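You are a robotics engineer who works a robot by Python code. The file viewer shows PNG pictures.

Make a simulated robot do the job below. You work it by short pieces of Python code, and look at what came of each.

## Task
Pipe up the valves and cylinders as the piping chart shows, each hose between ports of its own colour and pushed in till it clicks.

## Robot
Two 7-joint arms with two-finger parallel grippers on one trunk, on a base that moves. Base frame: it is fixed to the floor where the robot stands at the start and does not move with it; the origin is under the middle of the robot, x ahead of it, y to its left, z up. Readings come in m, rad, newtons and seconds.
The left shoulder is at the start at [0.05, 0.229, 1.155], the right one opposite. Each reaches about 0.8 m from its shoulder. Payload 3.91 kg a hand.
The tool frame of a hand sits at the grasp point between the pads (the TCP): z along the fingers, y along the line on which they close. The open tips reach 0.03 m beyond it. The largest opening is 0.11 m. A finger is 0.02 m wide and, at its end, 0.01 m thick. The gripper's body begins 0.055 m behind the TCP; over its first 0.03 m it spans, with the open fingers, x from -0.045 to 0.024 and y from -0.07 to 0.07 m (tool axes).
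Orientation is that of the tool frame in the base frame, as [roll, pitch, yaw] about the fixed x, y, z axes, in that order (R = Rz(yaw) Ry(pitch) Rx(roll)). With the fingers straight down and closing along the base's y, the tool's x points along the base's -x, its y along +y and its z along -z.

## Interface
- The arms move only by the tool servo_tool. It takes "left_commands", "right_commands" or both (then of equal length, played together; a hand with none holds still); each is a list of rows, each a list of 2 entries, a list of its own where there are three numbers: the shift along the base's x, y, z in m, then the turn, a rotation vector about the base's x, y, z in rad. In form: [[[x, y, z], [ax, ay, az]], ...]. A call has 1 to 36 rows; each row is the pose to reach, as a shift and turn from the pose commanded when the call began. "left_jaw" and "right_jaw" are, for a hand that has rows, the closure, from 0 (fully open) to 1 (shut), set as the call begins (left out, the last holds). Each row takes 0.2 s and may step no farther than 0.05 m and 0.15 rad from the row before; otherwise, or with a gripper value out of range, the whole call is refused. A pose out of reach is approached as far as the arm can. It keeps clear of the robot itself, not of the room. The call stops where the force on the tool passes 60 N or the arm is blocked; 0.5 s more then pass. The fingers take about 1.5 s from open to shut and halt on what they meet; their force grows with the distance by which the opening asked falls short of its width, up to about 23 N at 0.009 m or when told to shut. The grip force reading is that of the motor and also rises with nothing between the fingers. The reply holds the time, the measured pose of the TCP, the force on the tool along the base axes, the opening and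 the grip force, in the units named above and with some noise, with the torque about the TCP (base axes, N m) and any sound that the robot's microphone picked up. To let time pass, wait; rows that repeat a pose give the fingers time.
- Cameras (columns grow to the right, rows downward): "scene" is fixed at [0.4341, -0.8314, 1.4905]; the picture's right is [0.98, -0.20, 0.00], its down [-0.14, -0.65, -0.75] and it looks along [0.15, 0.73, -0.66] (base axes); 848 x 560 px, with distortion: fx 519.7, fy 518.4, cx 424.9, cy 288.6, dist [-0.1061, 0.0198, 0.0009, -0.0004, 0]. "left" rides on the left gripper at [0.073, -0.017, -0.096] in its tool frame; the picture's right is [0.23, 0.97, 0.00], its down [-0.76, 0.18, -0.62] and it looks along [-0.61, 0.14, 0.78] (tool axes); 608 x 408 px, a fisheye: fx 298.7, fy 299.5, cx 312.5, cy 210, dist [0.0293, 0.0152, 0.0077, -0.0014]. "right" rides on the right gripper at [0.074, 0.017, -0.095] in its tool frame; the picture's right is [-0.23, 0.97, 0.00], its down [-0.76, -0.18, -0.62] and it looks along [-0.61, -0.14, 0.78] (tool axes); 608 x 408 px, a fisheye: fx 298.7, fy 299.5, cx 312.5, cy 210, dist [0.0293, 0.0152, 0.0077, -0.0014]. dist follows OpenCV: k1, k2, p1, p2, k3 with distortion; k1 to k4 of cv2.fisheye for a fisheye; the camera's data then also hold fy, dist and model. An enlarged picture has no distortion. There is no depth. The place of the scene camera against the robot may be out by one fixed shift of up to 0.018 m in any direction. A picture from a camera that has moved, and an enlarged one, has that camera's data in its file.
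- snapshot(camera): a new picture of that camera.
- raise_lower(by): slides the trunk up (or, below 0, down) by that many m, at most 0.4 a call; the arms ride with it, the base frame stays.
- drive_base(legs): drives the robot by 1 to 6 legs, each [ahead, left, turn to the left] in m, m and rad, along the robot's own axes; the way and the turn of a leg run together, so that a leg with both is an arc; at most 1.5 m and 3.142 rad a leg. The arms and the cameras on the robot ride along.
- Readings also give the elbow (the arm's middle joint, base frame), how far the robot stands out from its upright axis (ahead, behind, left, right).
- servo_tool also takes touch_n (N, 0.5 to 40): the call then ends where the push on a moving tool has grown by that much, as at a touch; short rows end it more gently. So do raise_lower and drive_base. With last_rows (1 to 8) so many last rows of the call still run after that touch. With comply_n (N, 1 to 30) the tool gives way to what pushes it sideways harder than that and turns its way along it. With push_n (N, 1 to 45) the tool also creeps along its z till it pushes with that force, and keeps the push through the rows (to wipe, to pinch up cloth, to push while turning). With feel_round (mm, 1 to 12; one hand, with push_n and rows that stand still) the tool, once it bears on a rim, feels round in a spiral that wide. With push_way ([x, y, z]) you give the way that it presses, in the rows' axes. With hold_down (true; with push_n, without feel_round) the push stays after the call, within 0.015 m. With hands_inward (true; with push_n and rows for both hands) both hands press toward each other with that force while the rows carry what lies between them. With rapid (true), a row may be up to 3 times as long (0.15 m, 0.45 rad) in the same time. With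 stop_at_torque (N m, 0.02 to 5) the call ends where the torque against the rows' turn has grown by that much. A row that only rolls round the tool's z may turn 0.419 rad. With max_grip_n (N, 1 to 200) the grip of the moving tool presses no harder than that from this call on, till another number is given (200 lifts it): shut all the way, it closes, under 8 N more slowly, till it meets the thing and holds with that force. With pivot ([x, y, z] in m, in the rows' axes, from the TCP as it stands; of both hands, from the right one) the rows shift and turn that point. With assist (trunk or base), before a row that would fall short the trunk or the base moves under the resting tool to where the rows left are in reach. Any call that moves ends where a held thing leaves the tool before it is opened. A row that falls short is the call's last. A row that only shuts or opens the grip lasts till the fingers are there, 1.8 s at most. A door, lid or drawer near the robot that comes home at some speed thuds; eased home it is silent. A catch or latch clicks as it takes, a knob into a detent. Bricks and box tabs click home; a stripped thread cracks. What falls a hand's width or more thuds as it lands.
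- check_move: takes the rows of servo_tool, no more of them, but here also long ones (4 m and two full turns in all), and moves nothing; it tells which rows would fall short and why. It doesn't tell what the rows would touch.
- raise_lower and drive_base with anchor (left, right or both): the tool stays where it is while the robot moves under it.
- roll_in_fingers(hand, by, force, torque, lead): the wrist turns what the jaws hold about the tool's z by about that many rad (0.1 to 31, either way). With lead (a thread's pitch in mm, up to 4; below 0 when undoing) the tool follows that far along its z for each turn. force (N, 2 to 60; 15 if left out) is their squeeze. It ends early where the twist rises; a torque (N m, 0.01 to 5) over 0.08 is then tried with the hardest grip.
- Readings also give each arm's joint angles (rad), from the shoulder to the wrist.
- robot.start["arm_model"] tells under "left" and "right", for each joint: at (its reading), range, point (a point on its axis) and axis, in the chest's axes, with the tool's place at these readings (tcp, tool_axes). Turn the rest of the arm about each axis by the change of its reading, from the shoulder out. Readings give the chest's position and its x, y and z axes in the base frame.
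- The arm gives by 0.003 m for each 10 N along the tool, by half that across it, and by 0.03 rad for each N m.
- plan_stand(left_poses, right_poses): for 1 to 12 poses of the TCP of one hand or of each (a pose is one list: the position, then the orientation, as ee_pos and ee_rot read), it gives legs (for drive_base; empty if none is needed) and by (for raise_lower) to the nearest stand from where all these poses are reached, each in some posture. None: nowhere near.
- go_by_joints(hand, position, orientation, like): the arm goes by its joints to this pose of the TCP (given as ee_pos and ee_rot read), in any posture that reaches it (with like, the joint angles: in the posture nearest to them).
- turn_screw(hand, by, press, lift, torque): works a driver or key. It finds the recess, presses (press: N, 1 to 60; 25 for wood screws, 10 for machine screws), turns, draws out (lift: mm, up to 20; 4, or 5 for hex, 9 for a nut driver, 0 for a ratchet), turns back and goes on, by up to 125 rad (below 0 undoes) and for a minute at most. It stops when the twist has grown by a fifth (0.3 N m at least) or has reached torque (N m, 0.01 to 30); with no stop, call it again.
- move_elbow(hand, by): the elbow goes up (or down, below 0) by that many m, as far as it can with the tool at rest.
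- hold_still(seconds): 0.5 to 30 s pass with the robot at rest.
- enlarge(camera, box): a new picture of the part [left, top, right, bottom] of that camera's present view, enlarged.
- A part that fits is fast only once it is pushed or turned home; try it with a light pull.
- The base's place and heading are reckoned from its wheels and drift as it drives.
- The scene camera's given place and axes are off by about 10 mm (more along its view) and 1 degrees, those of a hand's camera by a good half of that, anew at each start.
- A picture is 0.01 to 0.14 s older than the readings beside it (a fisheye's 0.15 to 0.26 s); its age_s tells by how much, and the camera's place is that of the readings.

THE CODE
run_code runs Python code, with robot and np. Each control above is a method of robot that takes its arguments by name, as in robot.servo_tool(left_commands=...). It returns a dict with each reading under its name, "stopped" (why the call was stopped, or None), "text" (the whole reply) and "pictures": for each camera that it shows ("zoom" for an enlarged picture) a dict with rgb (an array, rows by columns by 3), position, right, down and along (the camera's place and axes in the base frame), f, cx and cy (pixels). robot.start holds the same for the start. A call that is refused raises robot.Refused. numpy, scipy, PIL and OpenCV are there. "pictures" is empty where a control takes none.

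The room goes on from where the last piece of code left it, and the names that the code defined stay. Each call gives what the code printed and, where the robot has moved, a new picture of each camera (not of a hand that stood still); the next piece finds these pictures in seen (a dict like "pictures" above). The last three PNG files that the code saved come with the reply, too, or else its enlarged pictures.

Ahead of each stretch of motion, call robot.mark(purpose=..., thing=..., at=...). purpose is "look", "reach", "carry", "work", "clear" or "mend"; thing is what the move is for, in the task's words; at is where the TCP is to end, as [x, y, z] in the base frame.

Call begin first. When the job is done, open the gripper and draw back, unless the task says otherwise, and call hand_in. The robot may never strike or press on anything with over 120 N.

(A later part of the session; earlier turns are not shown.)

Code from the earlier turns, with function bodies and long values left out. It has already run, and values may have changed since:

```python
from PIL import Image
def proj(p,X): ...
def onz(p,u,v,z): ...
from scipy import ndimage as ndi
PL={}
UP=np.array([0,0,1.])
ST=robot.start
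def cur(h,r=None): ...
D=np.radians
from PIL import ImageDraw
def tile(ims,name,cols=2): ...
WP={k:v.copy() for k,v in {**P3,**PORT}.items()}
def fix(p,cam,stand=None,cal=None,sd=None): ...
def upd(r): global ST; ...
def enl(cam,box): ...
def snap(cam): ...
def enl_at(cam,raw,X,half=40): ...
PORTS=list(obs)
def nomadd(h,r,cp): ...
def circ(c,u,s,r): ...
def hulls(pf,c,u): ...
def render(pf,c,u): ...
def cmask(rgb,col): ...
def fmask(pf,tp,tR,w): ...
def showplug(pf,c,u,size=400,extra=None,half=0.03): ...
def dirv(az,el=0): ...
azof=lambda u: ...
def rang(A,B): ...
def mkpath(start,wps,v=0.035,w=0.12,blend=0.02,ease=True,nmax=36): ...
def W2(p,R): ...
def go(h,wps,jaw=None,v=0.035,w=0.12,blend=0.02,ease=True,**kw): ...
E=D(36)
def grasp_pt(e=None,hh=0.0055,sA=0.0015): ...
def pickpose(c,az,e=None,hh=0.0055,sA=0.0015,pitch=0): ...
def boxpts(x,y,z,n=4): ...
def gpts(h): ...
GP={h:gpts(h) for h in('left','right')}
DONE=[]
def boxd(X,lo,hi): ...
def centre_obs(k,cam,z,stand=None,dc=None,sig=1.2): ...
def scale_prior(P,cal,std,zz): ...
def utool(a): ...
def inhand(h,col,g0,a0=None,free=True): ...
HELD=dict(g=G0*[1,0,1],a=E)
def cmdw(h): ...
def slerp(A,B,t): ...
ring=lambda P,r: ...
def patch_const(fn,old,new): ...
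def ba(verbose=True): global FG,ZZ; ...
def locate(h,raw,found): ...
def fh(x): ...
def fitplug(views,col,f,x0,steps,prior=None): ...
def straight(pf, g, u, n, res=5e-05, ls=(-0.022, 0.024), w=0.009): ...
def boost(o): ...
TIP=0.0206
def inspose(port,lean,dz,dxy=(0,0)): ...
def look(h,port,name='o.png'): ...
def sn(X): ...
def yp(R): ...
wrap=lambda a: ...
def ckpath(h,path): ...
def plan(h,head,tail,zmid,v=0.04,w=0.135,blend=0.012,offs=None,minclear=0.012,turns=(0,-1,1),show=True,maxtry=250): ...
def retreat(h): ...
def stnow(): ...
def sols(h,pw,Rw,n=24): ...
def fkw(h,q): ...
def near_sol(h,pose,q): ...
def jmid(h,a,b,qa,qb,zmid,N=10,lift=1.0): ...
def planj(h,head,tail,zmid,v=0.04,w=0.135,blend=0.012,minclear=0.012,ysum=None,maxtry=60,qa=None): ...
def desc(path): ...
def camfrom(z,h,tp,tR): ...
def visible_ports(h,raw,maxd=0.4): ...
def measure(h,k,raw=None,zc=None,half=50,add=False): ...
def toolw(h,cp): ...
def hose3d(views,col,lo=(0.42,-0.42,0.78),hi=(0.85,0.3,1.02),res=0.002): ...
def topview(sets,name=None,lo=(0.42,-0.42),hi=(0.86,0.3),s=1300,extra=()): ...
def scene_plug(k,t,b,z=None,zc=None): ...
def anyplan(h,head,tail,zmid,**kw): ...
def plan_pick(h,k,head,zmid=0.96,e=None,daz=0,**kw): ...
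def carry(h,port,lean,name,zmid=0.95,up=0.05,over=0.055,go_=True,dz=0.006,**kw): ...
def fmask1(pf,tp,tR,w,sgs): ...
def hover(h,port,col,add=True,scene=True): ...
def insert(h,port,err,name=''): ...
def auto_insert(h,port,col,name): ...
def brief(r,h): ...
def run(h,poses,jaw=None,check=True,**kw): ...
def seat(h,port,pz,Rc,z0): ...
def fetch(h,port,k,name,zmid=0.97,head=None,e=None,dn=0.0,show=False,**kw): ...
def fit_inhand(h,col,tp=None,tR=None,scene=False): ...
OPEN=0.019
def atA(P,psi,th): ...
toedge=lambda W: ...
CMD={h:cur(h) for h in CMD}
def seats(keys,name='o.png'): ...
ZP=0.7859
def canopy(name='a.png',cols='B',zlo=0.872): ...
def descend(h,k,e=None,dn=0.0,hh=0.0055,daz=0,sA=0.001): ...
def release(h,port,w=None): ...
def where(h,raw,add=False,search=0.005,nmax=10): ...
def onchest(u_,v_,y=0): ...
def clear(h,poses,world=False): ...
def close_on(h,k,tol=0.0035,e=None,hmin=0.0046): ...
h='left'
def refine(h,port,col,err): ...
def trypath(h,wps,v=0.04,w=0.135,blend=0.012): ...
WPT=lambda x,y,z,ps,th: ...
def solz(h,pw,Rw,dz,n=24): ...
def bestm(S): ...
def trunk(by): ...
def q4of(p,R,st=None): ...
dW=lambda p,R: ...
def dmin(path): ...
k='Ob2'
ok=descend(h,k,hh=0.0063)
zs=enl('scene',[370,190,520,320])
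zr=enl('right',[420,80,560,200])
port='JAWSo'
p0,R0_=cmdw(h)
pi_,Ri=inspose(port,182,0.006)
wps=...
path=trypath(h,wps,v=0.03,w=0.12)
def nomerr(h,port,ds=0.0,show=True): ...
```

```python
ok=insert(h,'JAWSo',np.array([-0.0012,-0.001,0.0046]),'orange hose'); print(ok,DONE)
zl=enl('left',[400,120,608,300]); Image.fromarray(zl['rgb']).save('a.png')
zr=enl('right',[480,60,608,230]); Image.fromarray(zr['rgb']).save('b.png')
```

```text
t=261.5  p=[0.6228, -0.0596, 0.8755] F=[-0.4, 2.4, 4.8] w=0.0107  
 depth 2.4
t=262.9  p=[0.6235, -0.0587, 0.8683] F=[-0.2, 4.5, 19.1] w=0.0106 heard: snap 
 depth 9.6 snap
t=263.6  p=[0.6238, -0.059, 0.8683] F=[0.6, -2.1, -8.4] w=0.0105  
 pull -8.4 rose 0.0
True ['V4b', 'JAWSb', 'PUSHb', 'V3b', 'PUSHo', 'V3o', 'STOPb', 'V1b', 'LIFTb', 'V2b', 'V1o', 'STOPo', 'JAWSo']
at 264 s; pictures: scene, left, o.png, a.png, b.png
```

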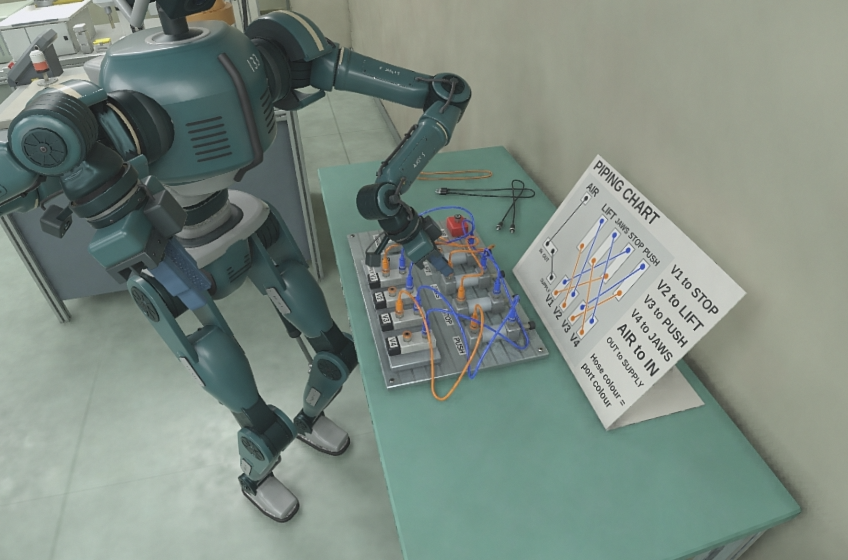

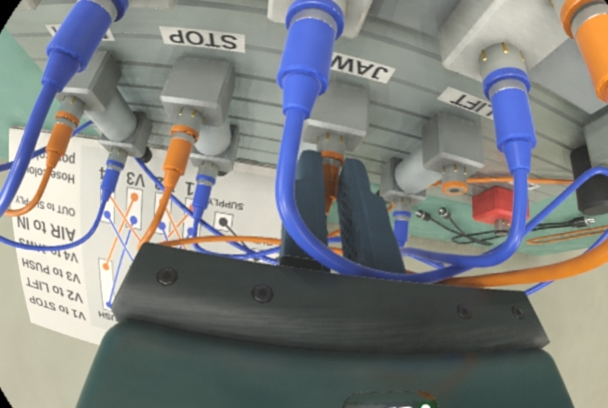

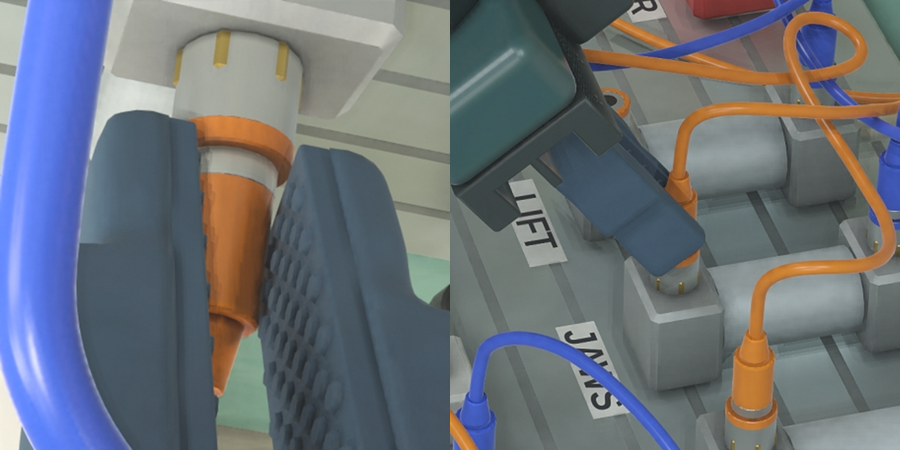

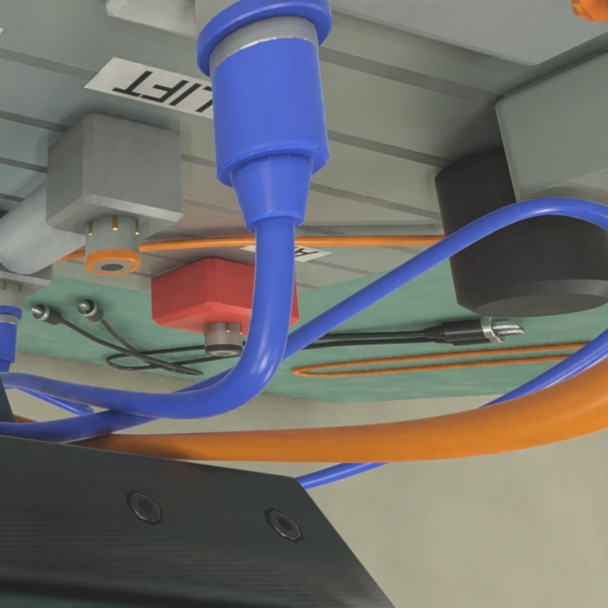

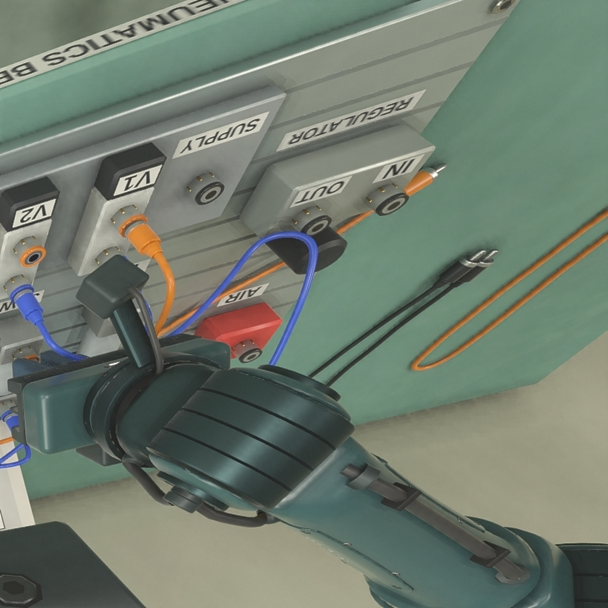

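```python
pf=fix(zr,'right'); t_=onz(pf,443,168,ZP); b_=onz(pf,408,190,ZP); print(t_,b_,np.degrees(azof(t_-b_)))
zs=enl('scene',[420,205,520,300])
zr2=enl_at('right',snap('right'),0.5*(t_+b_),22)
zr3=enl('right',[420,130,520,230])
```

```text
[0.5976 0.2316 0.7859] [0.6107 0.218  0.7859] 134.17328600479286
at 264 s; pictures: 1394_zoom.png, 1396_zoom.png, 1397_zoom.png
```

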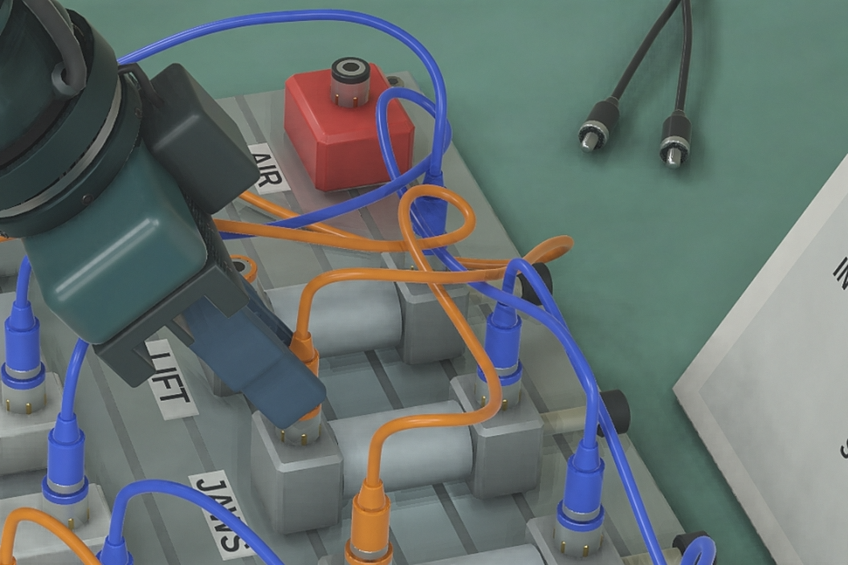

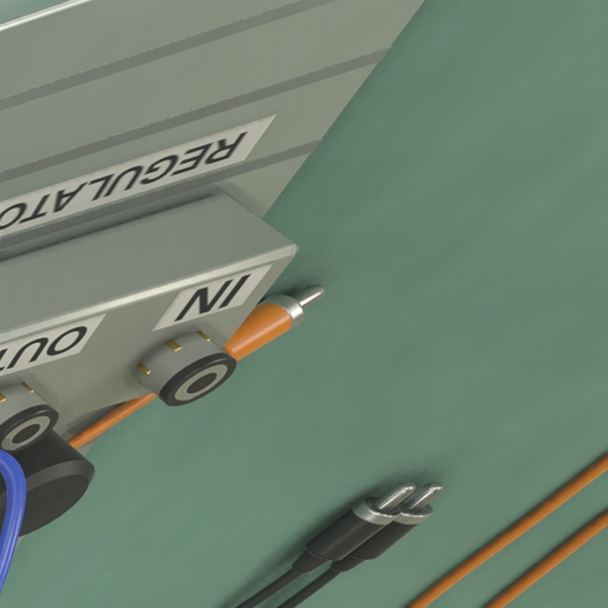

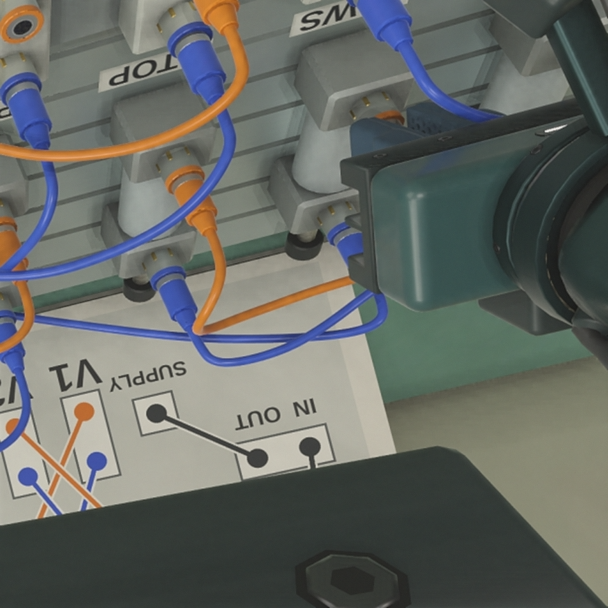

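```python
pf=fix(zr2,'right'); t_=onz(pf,324,290,ZP); b_=onz(pf,240,343,ZP); u=(t_-b_)/np.linalg.norm(t_-b_); print(t_,b_,np.degrees(azof(u)))
x,sc_=fitplug([(pf,None)],'O',lambda x:(np.r_[x[:2],ZP],dirv(x[2])),np.r_[(t_-TIP*u)[:2],azof(u)],[0.001,0.001,0.03],prior=[0.0005,0.0005,0.02]); print(x,np.degrees(x[2]))
PL['Ob1']=(t_-TIP*u,u); showplug(pf,*PL['Ob1'],400,half=0.03).save('o.png')
c,u=PL['Ob1']; HELD_=dict(HELD)
for e in (45,50,55,60,65):
    p,R=pickpose(c,azof(u),e=D(e)); print(e,clear(h,[(p,R)],True),bestm(solz(h,p,R,0)))
    HELD.update(g=grasp_pt(D(e)),a=D(e))
    for l in (120,135,150,165,180):
        a,b=inspose('V4o',l,-0.0105),inspose('V4o',l,0.07); print('     ',l,bestm(solz(h,*a,0)),bestm(solz(h,*b,0)),{k:round(v*1e3) for k,v in clear(h,[a,b],True).items() if v<0.06})
HELD.update(HELD_)
```

```text
[0.596  0.2329 0.7859] [0.6098 0.2189 0.7859] 134.47368203446484
[0.6065 0.2196 2.3326] 133.64926316027768
45 {'chart': 0.1463, 'table': 0.0358, 'panel': -0.0082, 'plugs': 0.0134, 'chest': 0.2687} (0.38, 1.8)
      120 (0.52, 2.0) (0.38, 2.1) {'panel': 47, 'plugs': 20}
      135 (0.52, 1.9) (0.45, 2.1) {'panel': 59, 'plugs': 26}
      150 (0.39, 1.8) (0.41, 1.9) {'panel': 59, 'plugs': 34}
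      165 (0.3, 1.6) (0.29, 1.8) {'panel': 60, 'plugs': 46}
      180 (0.11, 1.5) (0.02, 1.6) {'plugs': 58}
50 {'chart': 0.1665, 'table': 0.0432, 'panel': -0.0063, 'plugs': 0.0218, 'chest': 0.2627} (0.4, 1.8)
      120 (0.51, 2.0) (0.36, 2.2) {'panel': 36, 'plugs': 18}
      135 (0.52, 1.9) (0.44, 2.1) {'panel': 51, 'plugs': 23, 'chest': 57}
      150 (0.39, 1.8) (0.34, 1.9) {'panel': 51, 'plugs': 33}
      165 (0.25, 1.6) (0.2, 1.8) {'panel': 53, 'plugs': 45}
      180 None None {'panel': 60, 'plugs': 58}
55 {'chart': 0.1875, 'table': 0.0503, 'panel': -0.0008, 'plugs': 0.0279, 'chest': 0.258} (0.47, 1.9)
      120 (0.52, 2.0) (0.35, 2.2) {'table': 58, 'panel': 28, 'plugs': 16}
      135 (0.55, 1.9) (0.43, 2.1) {'table': 58, 'panel': 44, 'plugs': 21, 'chest': 60}
      150 (0.39, 1.8) (0.25, 1.9) {'table': 58, 'panel': 44, 'plugs': 32}
      165 (0.16, 1.6) (0.12, 1.7) {'table': 58, 'panel': 46, 'plugs': 45}
      180 None None {'table': 58, 'panel': 54, 'plugs': 59}
60 {'chart': 0.2092, 'table': 0.057, 'panel': 0.0042, 'plugs': 0.0274, 'chest': 0.2546} (0.52, 2.0)
      120 (0.53, 2.0) (0.35, 2.2) {'table': 43, 'panel': 24, 'plugs': 14}
      135 (0.61, 1.9) (0.44, 2.1) {'table': 43, 'panel': 36, 'plugs': 21}
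      150 (0.39, 1.7) (0.3, 1.9) {'table': 43, 'panel': 36, 'plugs': 31, 'chest': 60}
      165 (0.19, 1.6) None {'table': 43, 'panel': 39, 'plugs': 45}
      180 None None {'table': 43, 'panel': 50, 'plugs': 60}
65 {'chart': 0.2313, 'table': 0.0633, 'panel': 0.0087, 'plugs': 0.0265, 'chest': 0.2526} (0.45, 2.1)
      120 (0.56, 2.0) (0.36, 2.2) {'table': 28, 'panel': 21, 'plugs': 15}
      135 (0.63, 1.9) (0.46, 2.1) {'table': 28, 'panel': 28, 'plugs': 20}
      150 (0.43, 1.7) (0.37, 1.9) {'table': 28, 'panel': 28, 'plugs': 31}
      165 (0.23, 1.5) (0.05, 1.7) {'table': 28, 'panel': 33, 'plugs': 46}
      180 None None {'table': 28, 'panel': 45}
at 264 s; pictures: o.png
```

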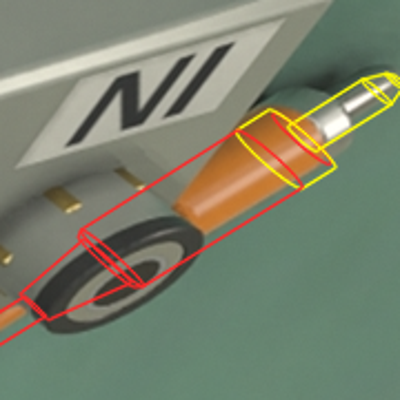

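```python
def fine(p,R):
    X=p+GP[h]@R.T
    def cyl(c,r,top): 
        dr=np.linalg.norm(X[:,:2]-c,axis=1)-r; dz=X[:,2]-top; return float((np.hypot(np.maximum(dr,0),np.maximum(dz,0))+np.minimum(np.maximum(dr,dz),0)).min())
    return {k:round(v*1e3,1) for k,v in dict(knob=cyl([0.607,0.127],0.016,0.841),IN=cyl(WP['IN'][:2],0.008,0.838),AIR=cyl(WP['AIR'][:2],0.008,0.834),reg=boxd(X,(0.54,0.08,0.7),(0.597,0.175,0.825)).min(),box=boxd(X,(0.69,0.112,0.7),(0.74,0.165,0.821)).min(),pan=boxd(X,(0.455,-0.285,0.7),(0.775,0.195,0.791)).min()).items()}
PL['Ob1']=(np.array([0.609,0.2195,ZP]),dirv(D(131)))
c,u=PL['Ob1']
for e in (45,50,55,58,62): print(e,fine(*pickpose(c,azof(u),e=D(e))))
p0,R0_=cmdw(h); zt_=R0_[:,2]; ps,th=yp(R0_)
p,R=pickpose(c,azof(u),e=D(57)); pre=p+0.045*UP
wps=[(p0-0.03*zt_,R0_),(p0-0.06*zt_+0.004*UP,R0_),WPT(0.592,-0.057,0.972,180,120),WPT(0.645,0.02,1.0,162,100),WPT(0.655,0.13,0.975,143,75),(pre+[0.008,-0.008,0.05],R),(pre,R)]
print([dW(*x) for x in wps]); path=trypath(h,wps,v=0.035,w=0.12)
Image.new('RGB',(8,8)).save('o.png')
```

```text
45 {'knob': -11.2, 'IN': 25.4, 'AIR': 14.3, 'reg': np.float64(13.8), 'box': np.float64(5.3), 'pan': np.float64(24.7)}
50 {'knob': -5.3, 'IN': 24.7, 'AIR': 24.6, 'reg': np.float64(14.6), 'box': np.float64(13.2), 'pan': np.float64(32.1)}
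55 {'knob': 0.2, 'IN': 24.2, 'AIR': 34.3, 'reg': np.float64(17.5), 'box': np.float64(19.3), 'pan': np.float64(39.2)}
58 {'knob': 3.2, 'IN': 23.4, 'AIR': 40.4, 'reg': np.float64(19.7), 'box': np.float64(23.7), 'pan': np.float64(43.3)}
62 {'knob': 7.4, 'IN': 23.2, 'AIR': 47.9, 'reg': np.float64(23.1), 'box': np.float64(29.9), 'pan': np.float64(48.5)}
[0.338, 0.323, 0.305, 0.292, 0.324, 0.333, 0.346]
19 {'chart': 0.2178, 'table': 0.098, 'panel': 0.0399, 'plugs': 0.0393, 'chest': 0.0995} every row is in reach
at 264 s; pictures: scene, o.png
```

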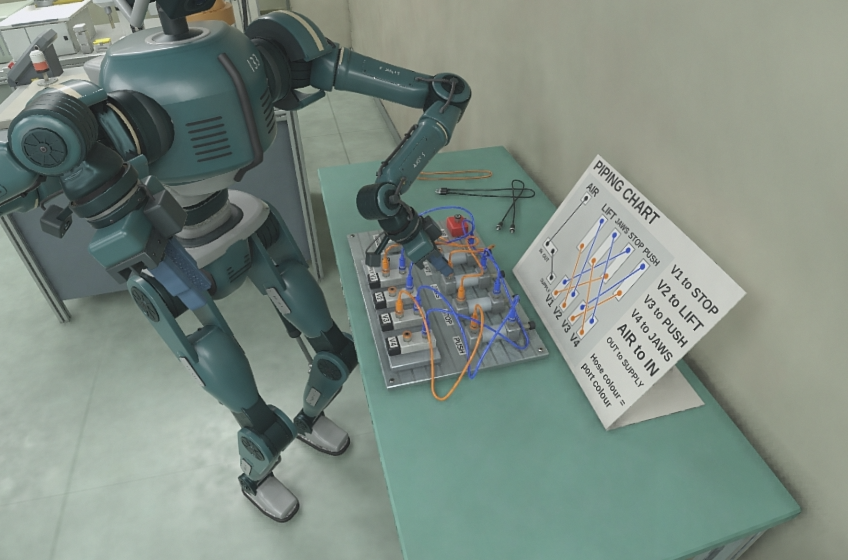

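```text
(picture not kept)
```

```python
k='Ob1'; p,R=pickpose(c,azof(u)+D(5),e=D(60),sA=-0.007); pre=p+0.04*UP; print(fine(p,R))
wps=[(p0-0.03*zt_,R0_),(p0-0.06*zt_+0.004*UP,R0_),WPT(0.592,-0.057,0.972,180,120),WPT(0.645,0.02,1.0,162,100),WPT(0.655,0.13,0.975,145,76),(pre+[0.008,-0.008,0.05],R),(pre,R)]
path=trypath(h,wps,v=0.035,w=0.12)
release(h,'JAWSo')
robot.mark(purpose='reach',thing='free plug of the orange hose from JAWS',at=list(map(float,W2(p,R)[0])))
r=run(h,path)
raw=snap(h); nomadd(h,ST,raw); im,off=measure(h,k,raw); im.save('o.png')
zs=enl('scene',[370,190,520,320]); Image.fromarray(zs['rgb']).save('a.png')
```

```text
{'knob': 5.2, 'IN': 30.7, 'AIR': 38.2, 'reg': np.float64(26.5), 'box': np.float64(21.7), 'pan': np.float64(45.9)}
18 {'chart': 0.2185, 'table': 0.097, 'panel': 0.0442, 'plugs': 0.0396, 'chest': 0.0997} every row is in reach
t=264.2  p=[0.6222, -0.0594, 0.8684] F=[0.1, -0.3, 0.4] w=0.0285  
t=268.2  p=[0.6184, 0.213, 0.8498] F=[-0.9, 0.4, 0.1] w=0.0285  q=[1.173, 1.395, -1.778, 2.042, 1.545, -1.489, 0.625]
Ob1 at [0.6049 0.218  0.7859] az 112.4 moved [-4.1 -1.5  0. ] score 193 tool-cmd [ 0.1 -1.  -1.2] in tool [-17.8  -2.9  64. ]
at 268 s; pictures: scene, left, o.png, a.png
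```

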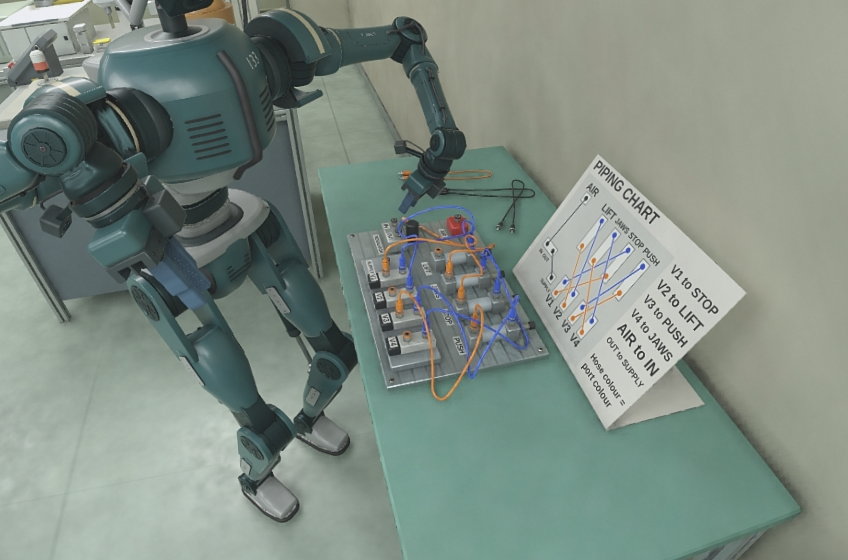

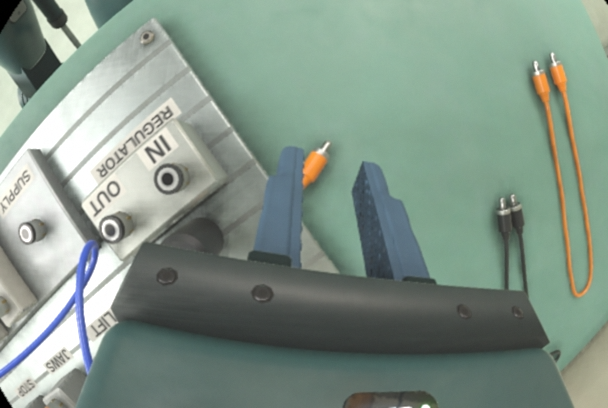

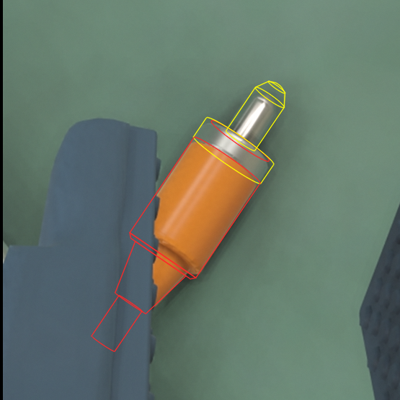

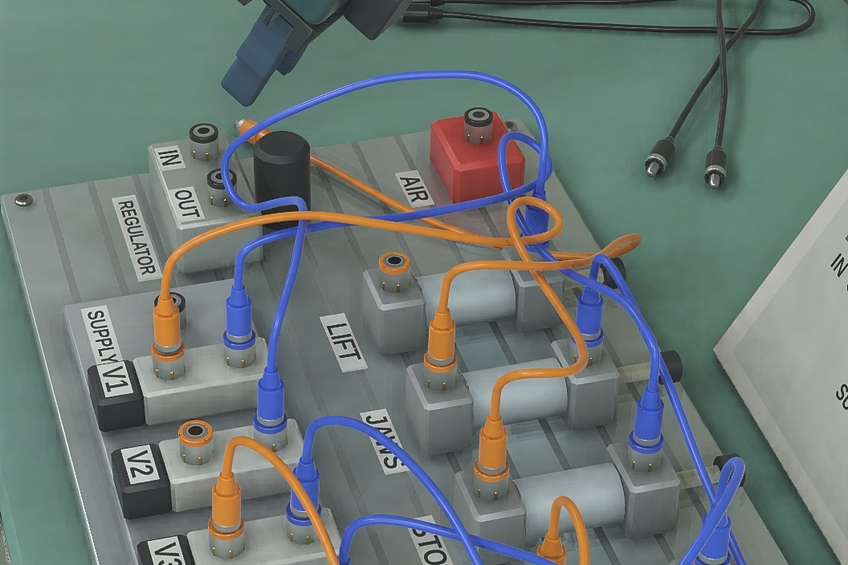

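```python
za=enl('scene',[440,222,500,262]); zb=enl('right',[460,130,560,230]); zc=enl('scene',[395,205,435,232])
```

```text
at 268 s; pictures: 1413_zoom.png, 1414_zoom.png, 1415_zoom.png
```

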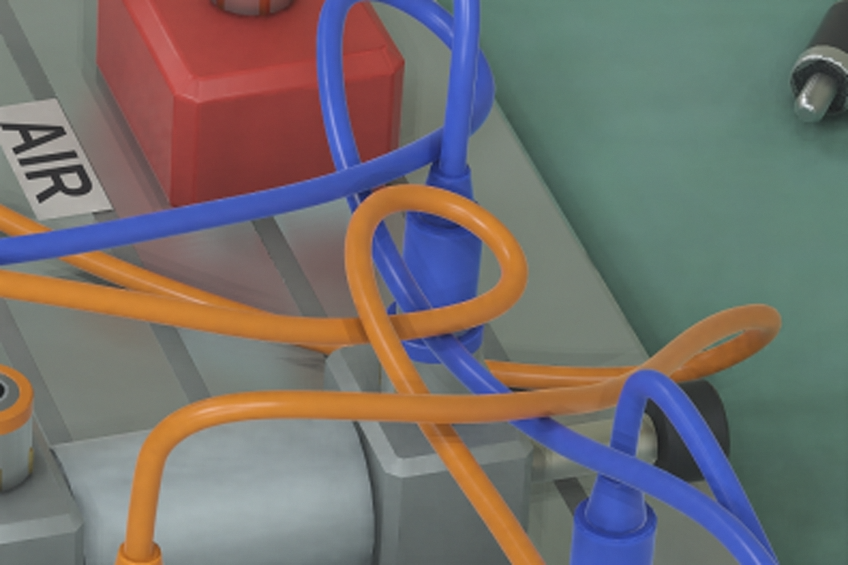

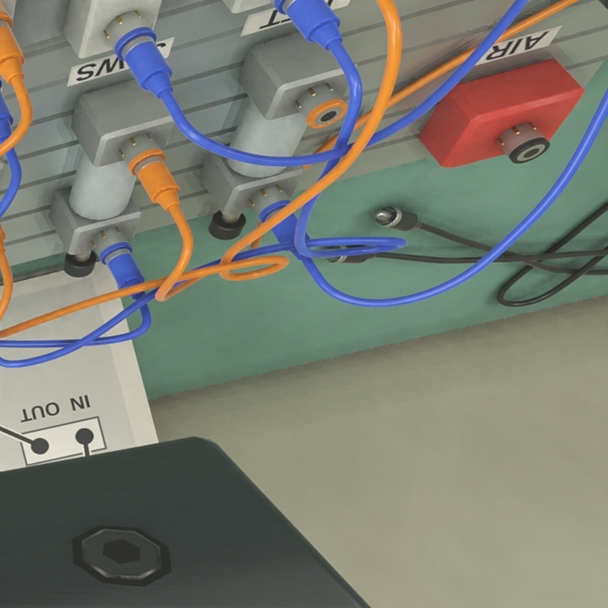

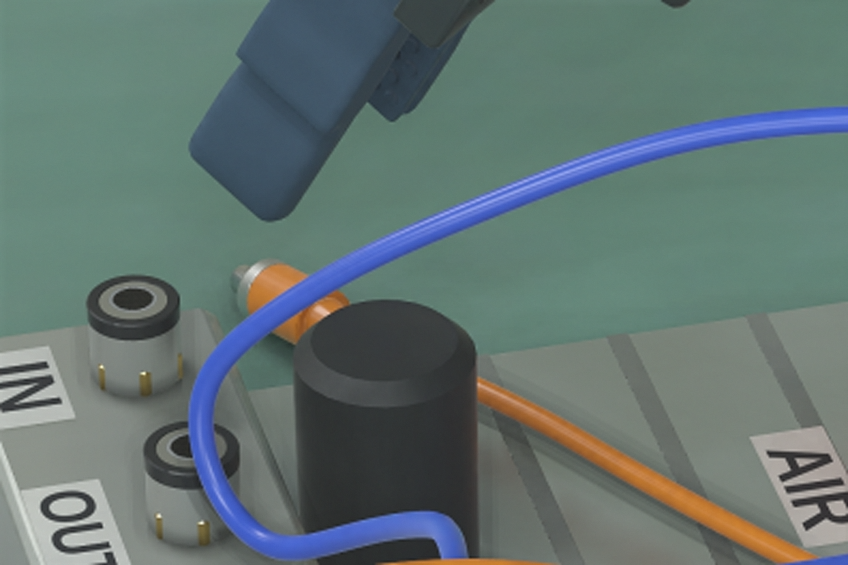

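```python
tp,tR=TP; raw=snap(h); c,u=PL[k]
pfh=camfrom(enl_at(h,raw,c,50),h,tp,tR); dch=fmask(pfh,tp,tR,ST[h+'_width'])
pfs=fix(zc,'scene'); dcs=(cmask(zc['rgb'],'B')>0.3)|(np.asarray(zc['rgb']).max(2)<70); dcs=ndi.binary_dilation(dcs,iterations=3)
x,sc_=fitplug([(pfh,dch),(pfs,dcs)],'O',lambda x:(x[:3],dirv(x[3],x[4])),np.r_[c+0.001*UP,azof(u),-0.12],[0.001,0.001,0.001,0.04,0.05]); print(x[:3],np.degrees(x[3:]),sc_)
c3,u3=x[:3],dirv(x[3],x[4])
tile([showplug(pfh,c3,u3,450),showplug(pfs,c3,u3,450,half=0.03)],'o.png',2)
for e in (50,55,60,65,70):
    for daz in (0,8,15):
        sA=min(0.001,0.0103-0.02*np.sin(D(e))) if e>48 else 0.001
        p,R=pickpose(c3,azof(u3)+D(daz),e=D(e),sA=sA,pitch=x[4]); print(e,daz,round(sA*1e3,1),fine(p,R))
```

```text
[0.6051 0.2169 0.7879] [109.7307 -14.7855] 261.7474584721142
50 0 -5.0 {'knob': 5.4, 'IN': 16.0, 'AIR': 54.1, 'reg': np.float64(25.1), 'box': np.float64(40.2), 'pan': np.float64(55.4)}
50 8 -5.0 {'knob': 6.1, 'IN': 17.8, 'AIR': 51.7, 'reg': np.float64(29.0), 'box': np.float64(39.4), 'pan': np.float64(55.4)}
50 15 -5.0 {'knob': 12.9, 'IN': 23.5, 'AIR': 49.1, 'reg': np.float64(29.0), 'box': np.float64(34.8), 'pan': np.float64(55.4)}
55 0 -6.1 {'knob': 11.5, 'IN': 20.2, 'AIR': 60.4, 'reg': np.float64(29.8), 'box': np.float64(46.6), 'pan': np.float64(61.5)}
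55 8 -6.1 {'knob': 12.3, 'IN': 20.5, 'AIR': 57.0, 'reg': np.float64(33.2), 'box': np.float64(45.1), 'pan': np.float64(61.5)}
55 15 -6.1 {'knob': 16.6, 'IN': 23.9, 'AIR': 55.0, 'reg': np.float64(33.2), 'box': np.float64(41.5), 'pan': np.float64(61.5)}
60 0 -7.0 {'knob': 17.7, 'IN': 23.9, 'AIR': 66.6, 'reg': np.float64(34.4), 'box': np.float64(53.0), 'pan': np.float64(67.1)}
60 8 -7.0 {'knob': 18.6, 'IN': 23.9, 'AIR': 62.9, 'reg': np.float64(36.9), 'box': np.float64(51.0), 'pan': np.float64(67.1)}
60 15 -7.0 {'knob': 21.5, 'IN': 25.3, 'AIR': 61.6, 'reg': np.float64(36.9), 'box': np.float64(48.4), 'pan': np.float64(67.1)}
65 0 -7.8 {'knob': 24.2, 'IN': 27.2, 'AIR': 72.1, 'reg': np.float64(38.8), 'box': np.float64(59.3), 'pan': np.float64(72.0)}
65 8 -7.8 {'knob': 24.8, 'IN': 26.9, 'AIR': 69.4, 'reg': np.float64(39.9), 'box': np.float64(57.0), 'pan': np.float64(72.0)}
65 15 -7.8 {'knob': 26.9, 'IN': 27.4, 'AIR': 68.7, 'reg': np.float64(39.9), 'box': np.float64(55.3), 'pan': np.float64(72.0)}
70 0 -8.5 {'knob': 31.0, 'IN': 31.1, 'AIR': 78.0, 'reg': np.float64(42.3), 'box': np.float64(65.5), 'pan': np.float64(76.3)}
70 8 -8.5 {'knob': 31.0, 'IN': 29.6, 'AIR': 76.2, 'reg': np.float64(42.3), 'box': np.float64(63.3), 'pan': np.float64(76.3)}
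70 15 -8.5 {'knob': 32.5, 'IN': 29.6, 'AIR': 76.0, 'reg': np.float64(42.3), 'box': np.float64(62.3), 'pan': np.float64(76.3)}
at 268 s; pictures: o.png
```

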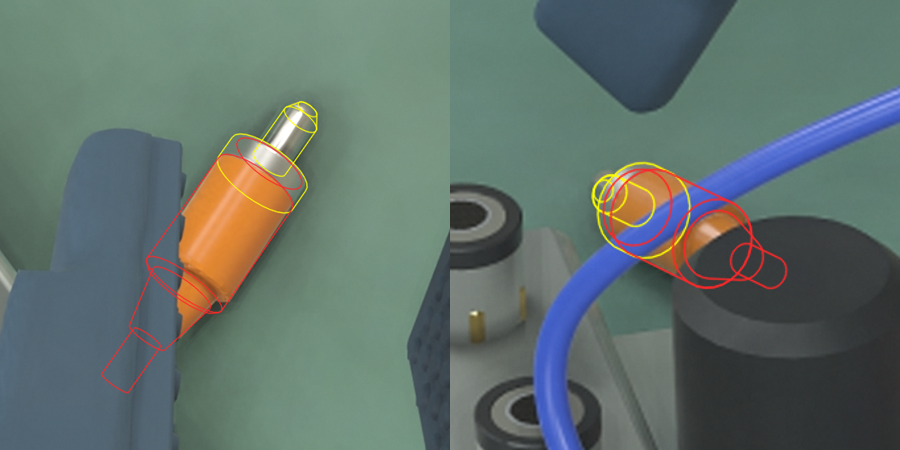

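```python
def close_on(h,k,tol=0.003,e=None,hmin=0.0046,sA0=0.001):
    e=e or E
    im,off=measure(h,k); tp,tR=TP; g=tR.T@(PL[k][0]-tp); ut=tR.T@PL[k][1]
    hh=(g[0]+0.0097)*np.cos(e)-(g[2]-0.0302)*np.sin(e); sA=-((g[0]+0.0097)*np.sin(e)+(g[2]-0.0302)*np.cos(e)); print(' h %.1f sA %.1f y %.1f yaw %.1f'%(hh*1e3,sA*1e3,g[1]*1e3,np.degrees(ut[1])))
    ok=hh>hmin and abs(sA-sA0)<tol and abs(g[1])<0.004 and abs(ut[1])<0.2
    if ok:
        run(h,[CMD[h]],jaw=0.0); HELD.update(g=g*[1,0,1],a=float(np.arctan2(ut[0],ut[2])))
        g2,u2,views=fit_inhand(h,k[0]); tile([im,showplug(views[0][0],g2,u2,400,half=0.025)],'o.png',2)
    else: im.save('o.png'); print('NOT CLOSED')
    return ok and 0.009<ST[h+'_width']<0.0125
def descend(h,k,e=None,dn=0.0,hh=0.0062,daz=0,sA=0.001,tol=0.003):
    raw=snap(h); nomadd(h,ST,raw); c0=PL[k][0].copy(); im,off=measure(h,k,raw); c,u=PL[k]
    if np.linalg.norm(c-c0)>0.008: im.save('o.png'); print('MOVED MUCH'); return False
    p,R=pickpose(c,azof(u)+daz,e=e,hh=hh,sA=sA,pitch=np.arcsin(u[2])); p=p+dn*np.cross(UP,u)-off*[0.6,0.6,0.35]
    r=go(h,[(p+min(0.016,0.75*(cmdw(h)[0][2]-p[2]))*UP,R),(p,R)],v=0.008,blend=0.003,touch_n=4,jaw=OPEN if ST[h+'_width']>OPEN+0.003 else None)
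    if r['stopped'] and cmdw(h)[0][2]-p[2]>0.0035: measure(h,k)[0].save('o.png'); print('STOPPED EARLY',(cmdw(h)[0]-p)*1e3); return False
    return close_on(h,k,e=e,sA0=sA,tol=tol)
PL[k]=(c3,u3)
ok=descend(h,k,e=D(52),hh=0.0066,daz=D(2),sA=-0.0058,tol=0.0018); print(ok,HELD)
```

```text
Ob1 at [0.6051 0.2169 0.7879] az 109.8 moved [-0. -0.  0.] score 189 tool-cmd [ 0.  -1.  -1.2] in tool [-17.6  -3.5  61.7]
t=270.3  p=[0.6101, 0.2127, 0.8148] F=[-0.3, 0.2, -0.4] w=0.0195  
Ob1 at [0.6066 0.218  0.7879] az 112.2 moved [1.6 1.  0. ] score 275 tool-cmd [ 1.2 -0.1 -0.6] in tool [-0.6  0.9 28.5]
 h 6.9 sA -6.1 y 0.9 yaw 0.1
t=270.9  p=[0.6102, 0.2127, 0.8147] F=[0.1, 0.2, 0.2] w=0.0109  
 in hand: ds,dh,dy mm [-0.4  0.   0.1] pitch,yaw deg [0.5 0.2] score 138
True {'g': array([-0.0006,  0.    ,  0.0285]), 'a': 0.9096287495549381}
at 271 s; pictures: scene, left, o.png
```

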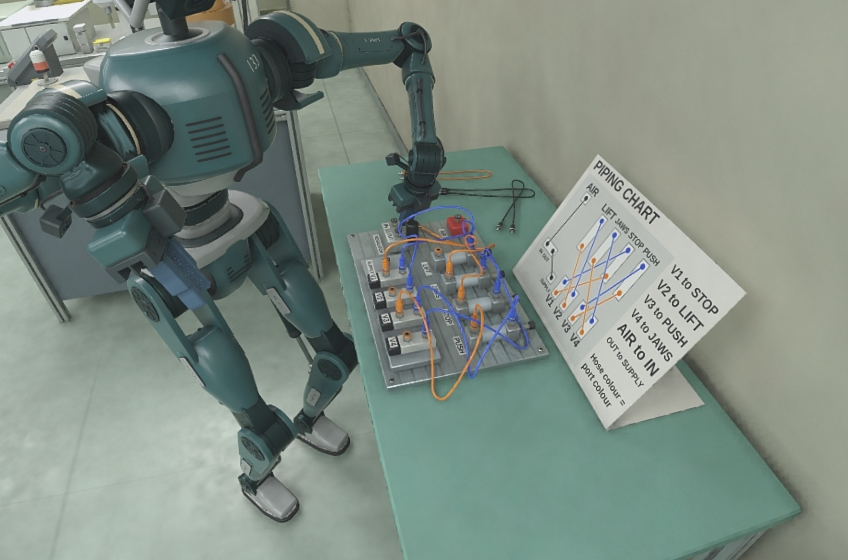

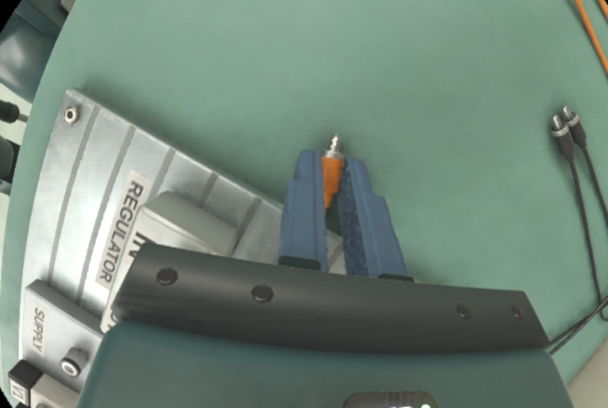

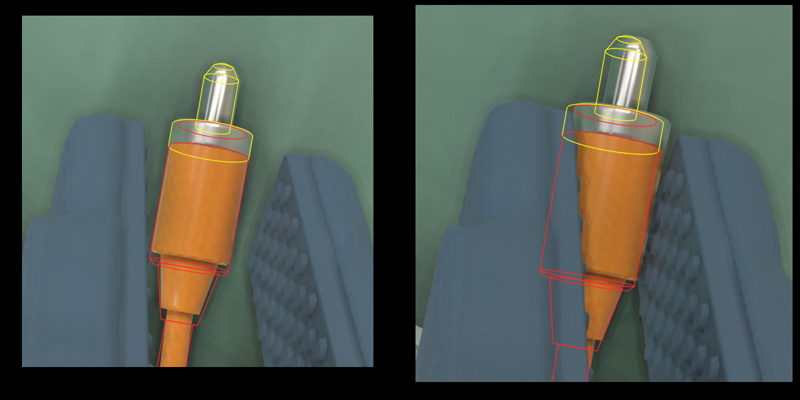

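```python
port='V4o'; p0,R0_=cmdw(h); pi_,Ri=inspose(port,153,0.006); print(pi_,np.degrees(yp(Ri)))
wps=[(p0+0.025*UP,R0_),WPT(0.63,0.212,0.90,114,70),WPT(0.70,0.16,0.985,120,85),WPT(0.74,0.035,1.02,130,105),WPT(0.68,-0.105,1.01,142,125),WPT(0.555,-0.195,0.99,151,139),(pi_+[0.004,0,0.075],Ri),(pi_+0.04*UP,Ri),(pi_,Ri)]
print([dW(*x) for x in wps],fine(*wps[0]),fine(*wps[1]))
path=trypath(h,wps,v=0.028,w=0.12,blend=0.015)
if path:
    robot.mark(purpose='carry',thing='orange hose from JAWS to V4',at=list(map(float,path[-1][0])))
    r=run(h,path)
    if not r['stopped']: err=hover(h,port,'O',scene=False)
```

```text
[ 0.5048 -0.2046  0.8839] [153.     142.1179]
[0.311, 0.293, 0.323, 0.349, 0.331, 0.361, 0.381, 0.393, 0.41] {'knob': 32.4, 'IN': 42.2, 'AIR': 67.9, 'reg': np.float64(50.7), 'box': np.float64(64.0), 'pan': np.float64(82.4)} {'knob': 97.6, 'IN': 106.3, 'AIR': 109.7, 'reg': np.float64(117.5), 'box': np.float64(116.8), 'pan': np.float64(145.9)}
30 {'chart': 0.1743, 'table': 0.0777, 'panel': 0.0156, 'plugs': 0.0264, 'chest': 0.0694} every row is in reach
t=277.2  p=[0.5072, -0.2041, 0.8825] F=[-0.4, 1.5, -0.1] w=0.0109  q=[1.23, 0.058, -1.913, 1.796, 0.372, -1.819, 2.122]
 in hand: ds,dh,dy mm [-0.4 -0.   0.1] pitch,yaw deg [0.4 0.4] score 133
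 tip-port mm [-0.6 -2.5  5. ] axis [-0.002  0.    -1.   ] port seen False tool-cmd [-0.6 -2.3 -1.6]
at 277 s; pictures: scene, left, h.png
```

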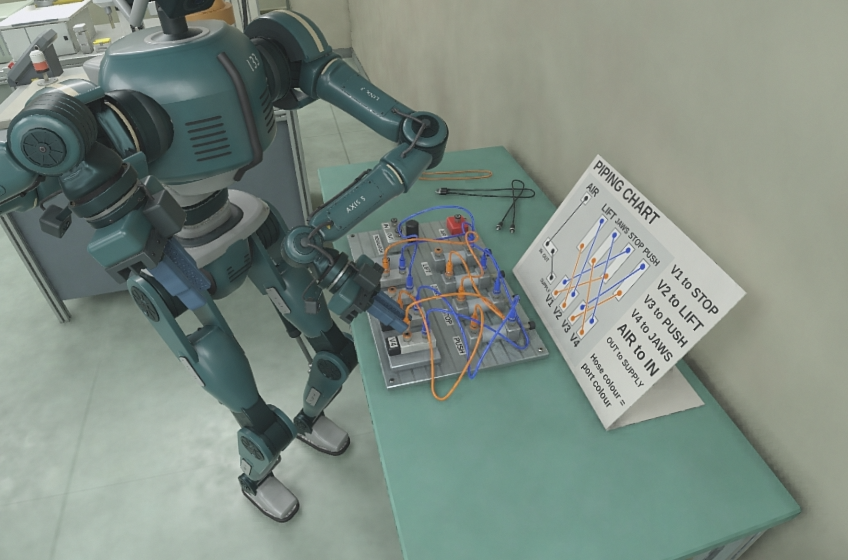

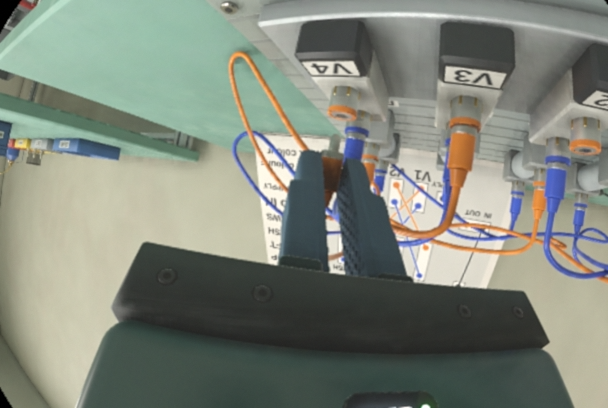

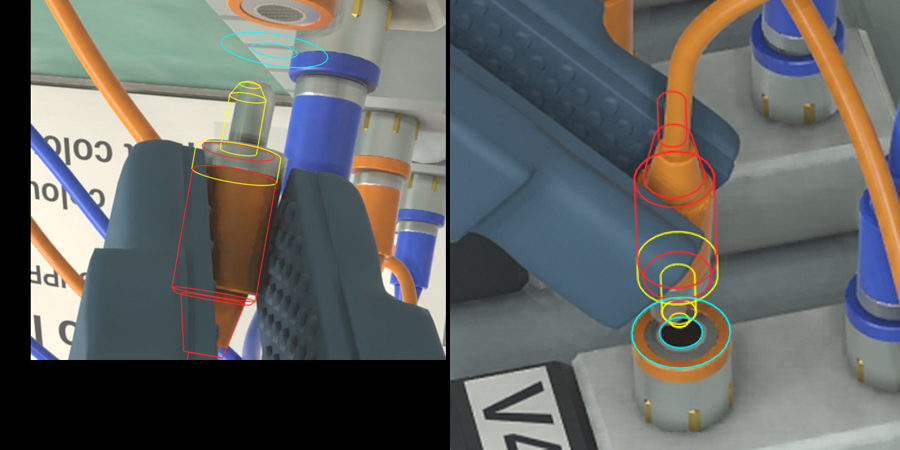

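```python
raw=snap(h); print({k:v for k,v in raw.items() if k not in('rgb',)}); print(cur(h)[0],CMD[h][0])
err=nomerr(h,port,-0.0004)
tp,tR=TP; zz=enl(h,[280,60,620,230]); pf=camfrom(zz,h,tp,tR); im=Image.fromarray(zz['rgb']); d=ImageDraw.Draw(im)
for kk in PORTS:
    q=proj(pf,ring(WP[kk],0.0076)); 
    if np.all(np.abs(q)<3000): d.line([tuple(x) for x in q],fill='cyan')
im.save('a.png')
```

```text
{'position': array([ 0.3928, -0.1649,  0.8841]), 'right': array([ 0.3173,  0.9309, -0.1808]), 'down': array([0.0548, 0.1724, 0.9835]), 'along': array([ 0.9467, -0.322 ,  0.0036]), 'f': 298.7, 'cx': 312.5, 'cy': 210.0, 'fy': 299.5, 'dist': array([ 0.0293,  0.0152,  0.0077, -0.0014]), 'model': 'fisheye', 'age_s': 0.226}
[ 0.5072 -0.2041  0.8825] [ 0.508  -0.2013  0.8839]
 tip-port [-0.5 -2.5  4.9] [ 0.004 -0.003 -1.   ]
Traceback (most recent call last):
  File "code153", line 4, in <module>
    tp,tR=TP; zz=enl(h,[280,60,620,230]); pf=camfrom(zz,h,tp,tR); im=Image.fromarray(zz['rgb']); d=ImageDraw.Draw(im)
                 ~~~^^^^^^^^^^^^^^^^^^^^
  File "code20", line 5, in enl
    def enl(cam,box): return robot.enlarge(camera=cam,box=[int(round(b)) for b in box])['pictures']['zoom']
                             ~~~~~~~~~~~~~^^^^^^^^^^^^^^^^^^^^^^^^^^^^^^^^^^^^^^^^^^^^^
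Refused: 620 is not a number from 0 to 608
at 277 s; pictures: h.png
```

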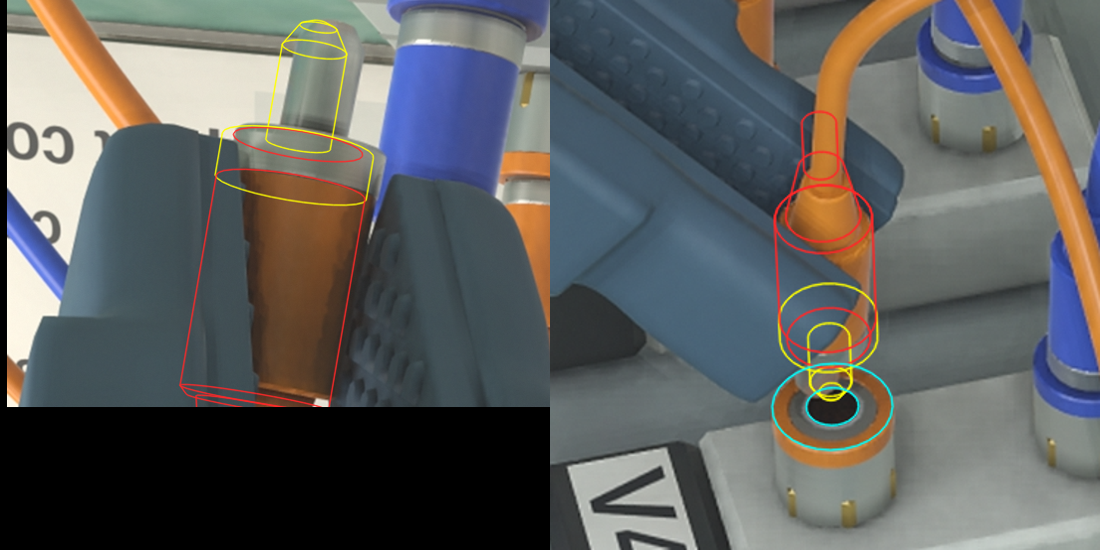

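```python
r=upd(robot.hold_still(seconds=0.5)); print(brief(r,h))
raw=snap(h); tp,tR=locate(h,raw,{}); 
zz=enl(h,[280,60,600,230]); pf=camfrom(zz,h,tp,tR); im=Image.fromarray(zz['rgb']); d=ImageDraw.Draw(im)
for kk in PORTS:
    q=proj(pf,ring(WP[kk],0.0076)); 
    if np.all(np.abs(q)<3000): d.line([tuple(x) for x in q],fill='cyan')
im.save('a.png')
zs=enl_at('scene',snap('scene'),WP[port]+0.025*UP,24); Image.fromarray(zs['rgb']).save('b.png')
```

```text
t=277.7  p=[0.5074, -0.2039, 0.8826] F=[-0.3, -0.6, 0.0] w=0.0109
at 278 s; pictures: scene, a.png, b.png
```

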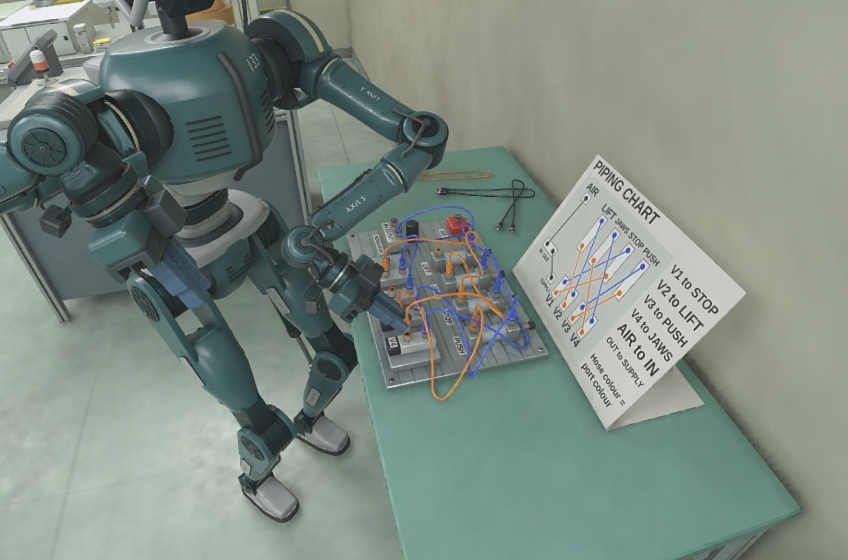

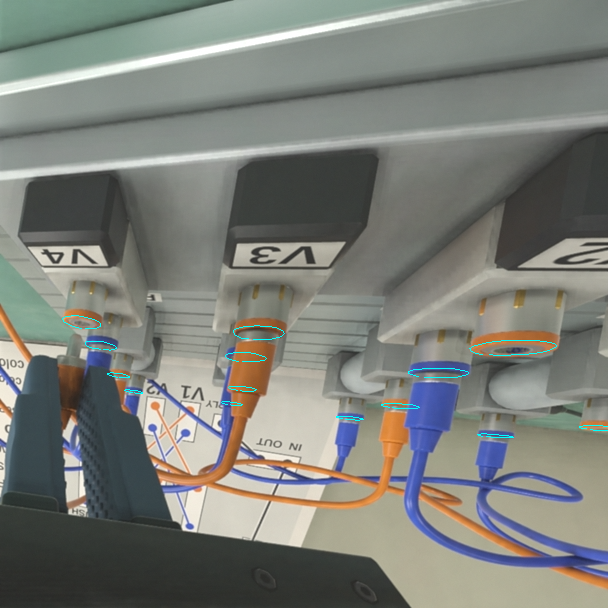

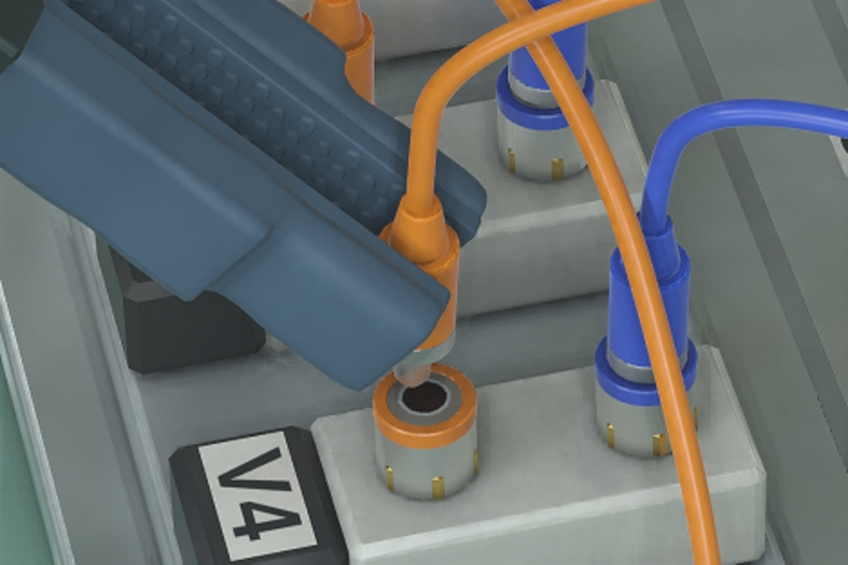

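```python
err=hover(h,port,'O',scene=True)
tp,tR=TP; zq=enl(h,[300,85,385,170]); pfh=camfrom(zq,h,tp,tR); pfs=fix(zs,'scene')
print(onz(pfs,424,397,WP[port][2])-WP[port])
Image.fromarray(zq['rgb']).save('a.png')
```

```text
locate 1 shift [-0.0329 -0.2367 -0.5561 -0.2019  0.028   0.0001] cost 0.1
 scene sees 0.84
 in hand: ds,dh,dy mm [-0.3  0.7 -0.1] pitch,yaw deg [ 3.8 -0.8] score 242
 tip-port mm [-2.2 -1.6  4.3] axis [-0.057  0.028 -0.998] port seen False tool-cmd [-0.4 -2.3 -2.1]
[ 0.     -0.0001  0.    ]
at 278 s; pictures: h.png, a.png
```

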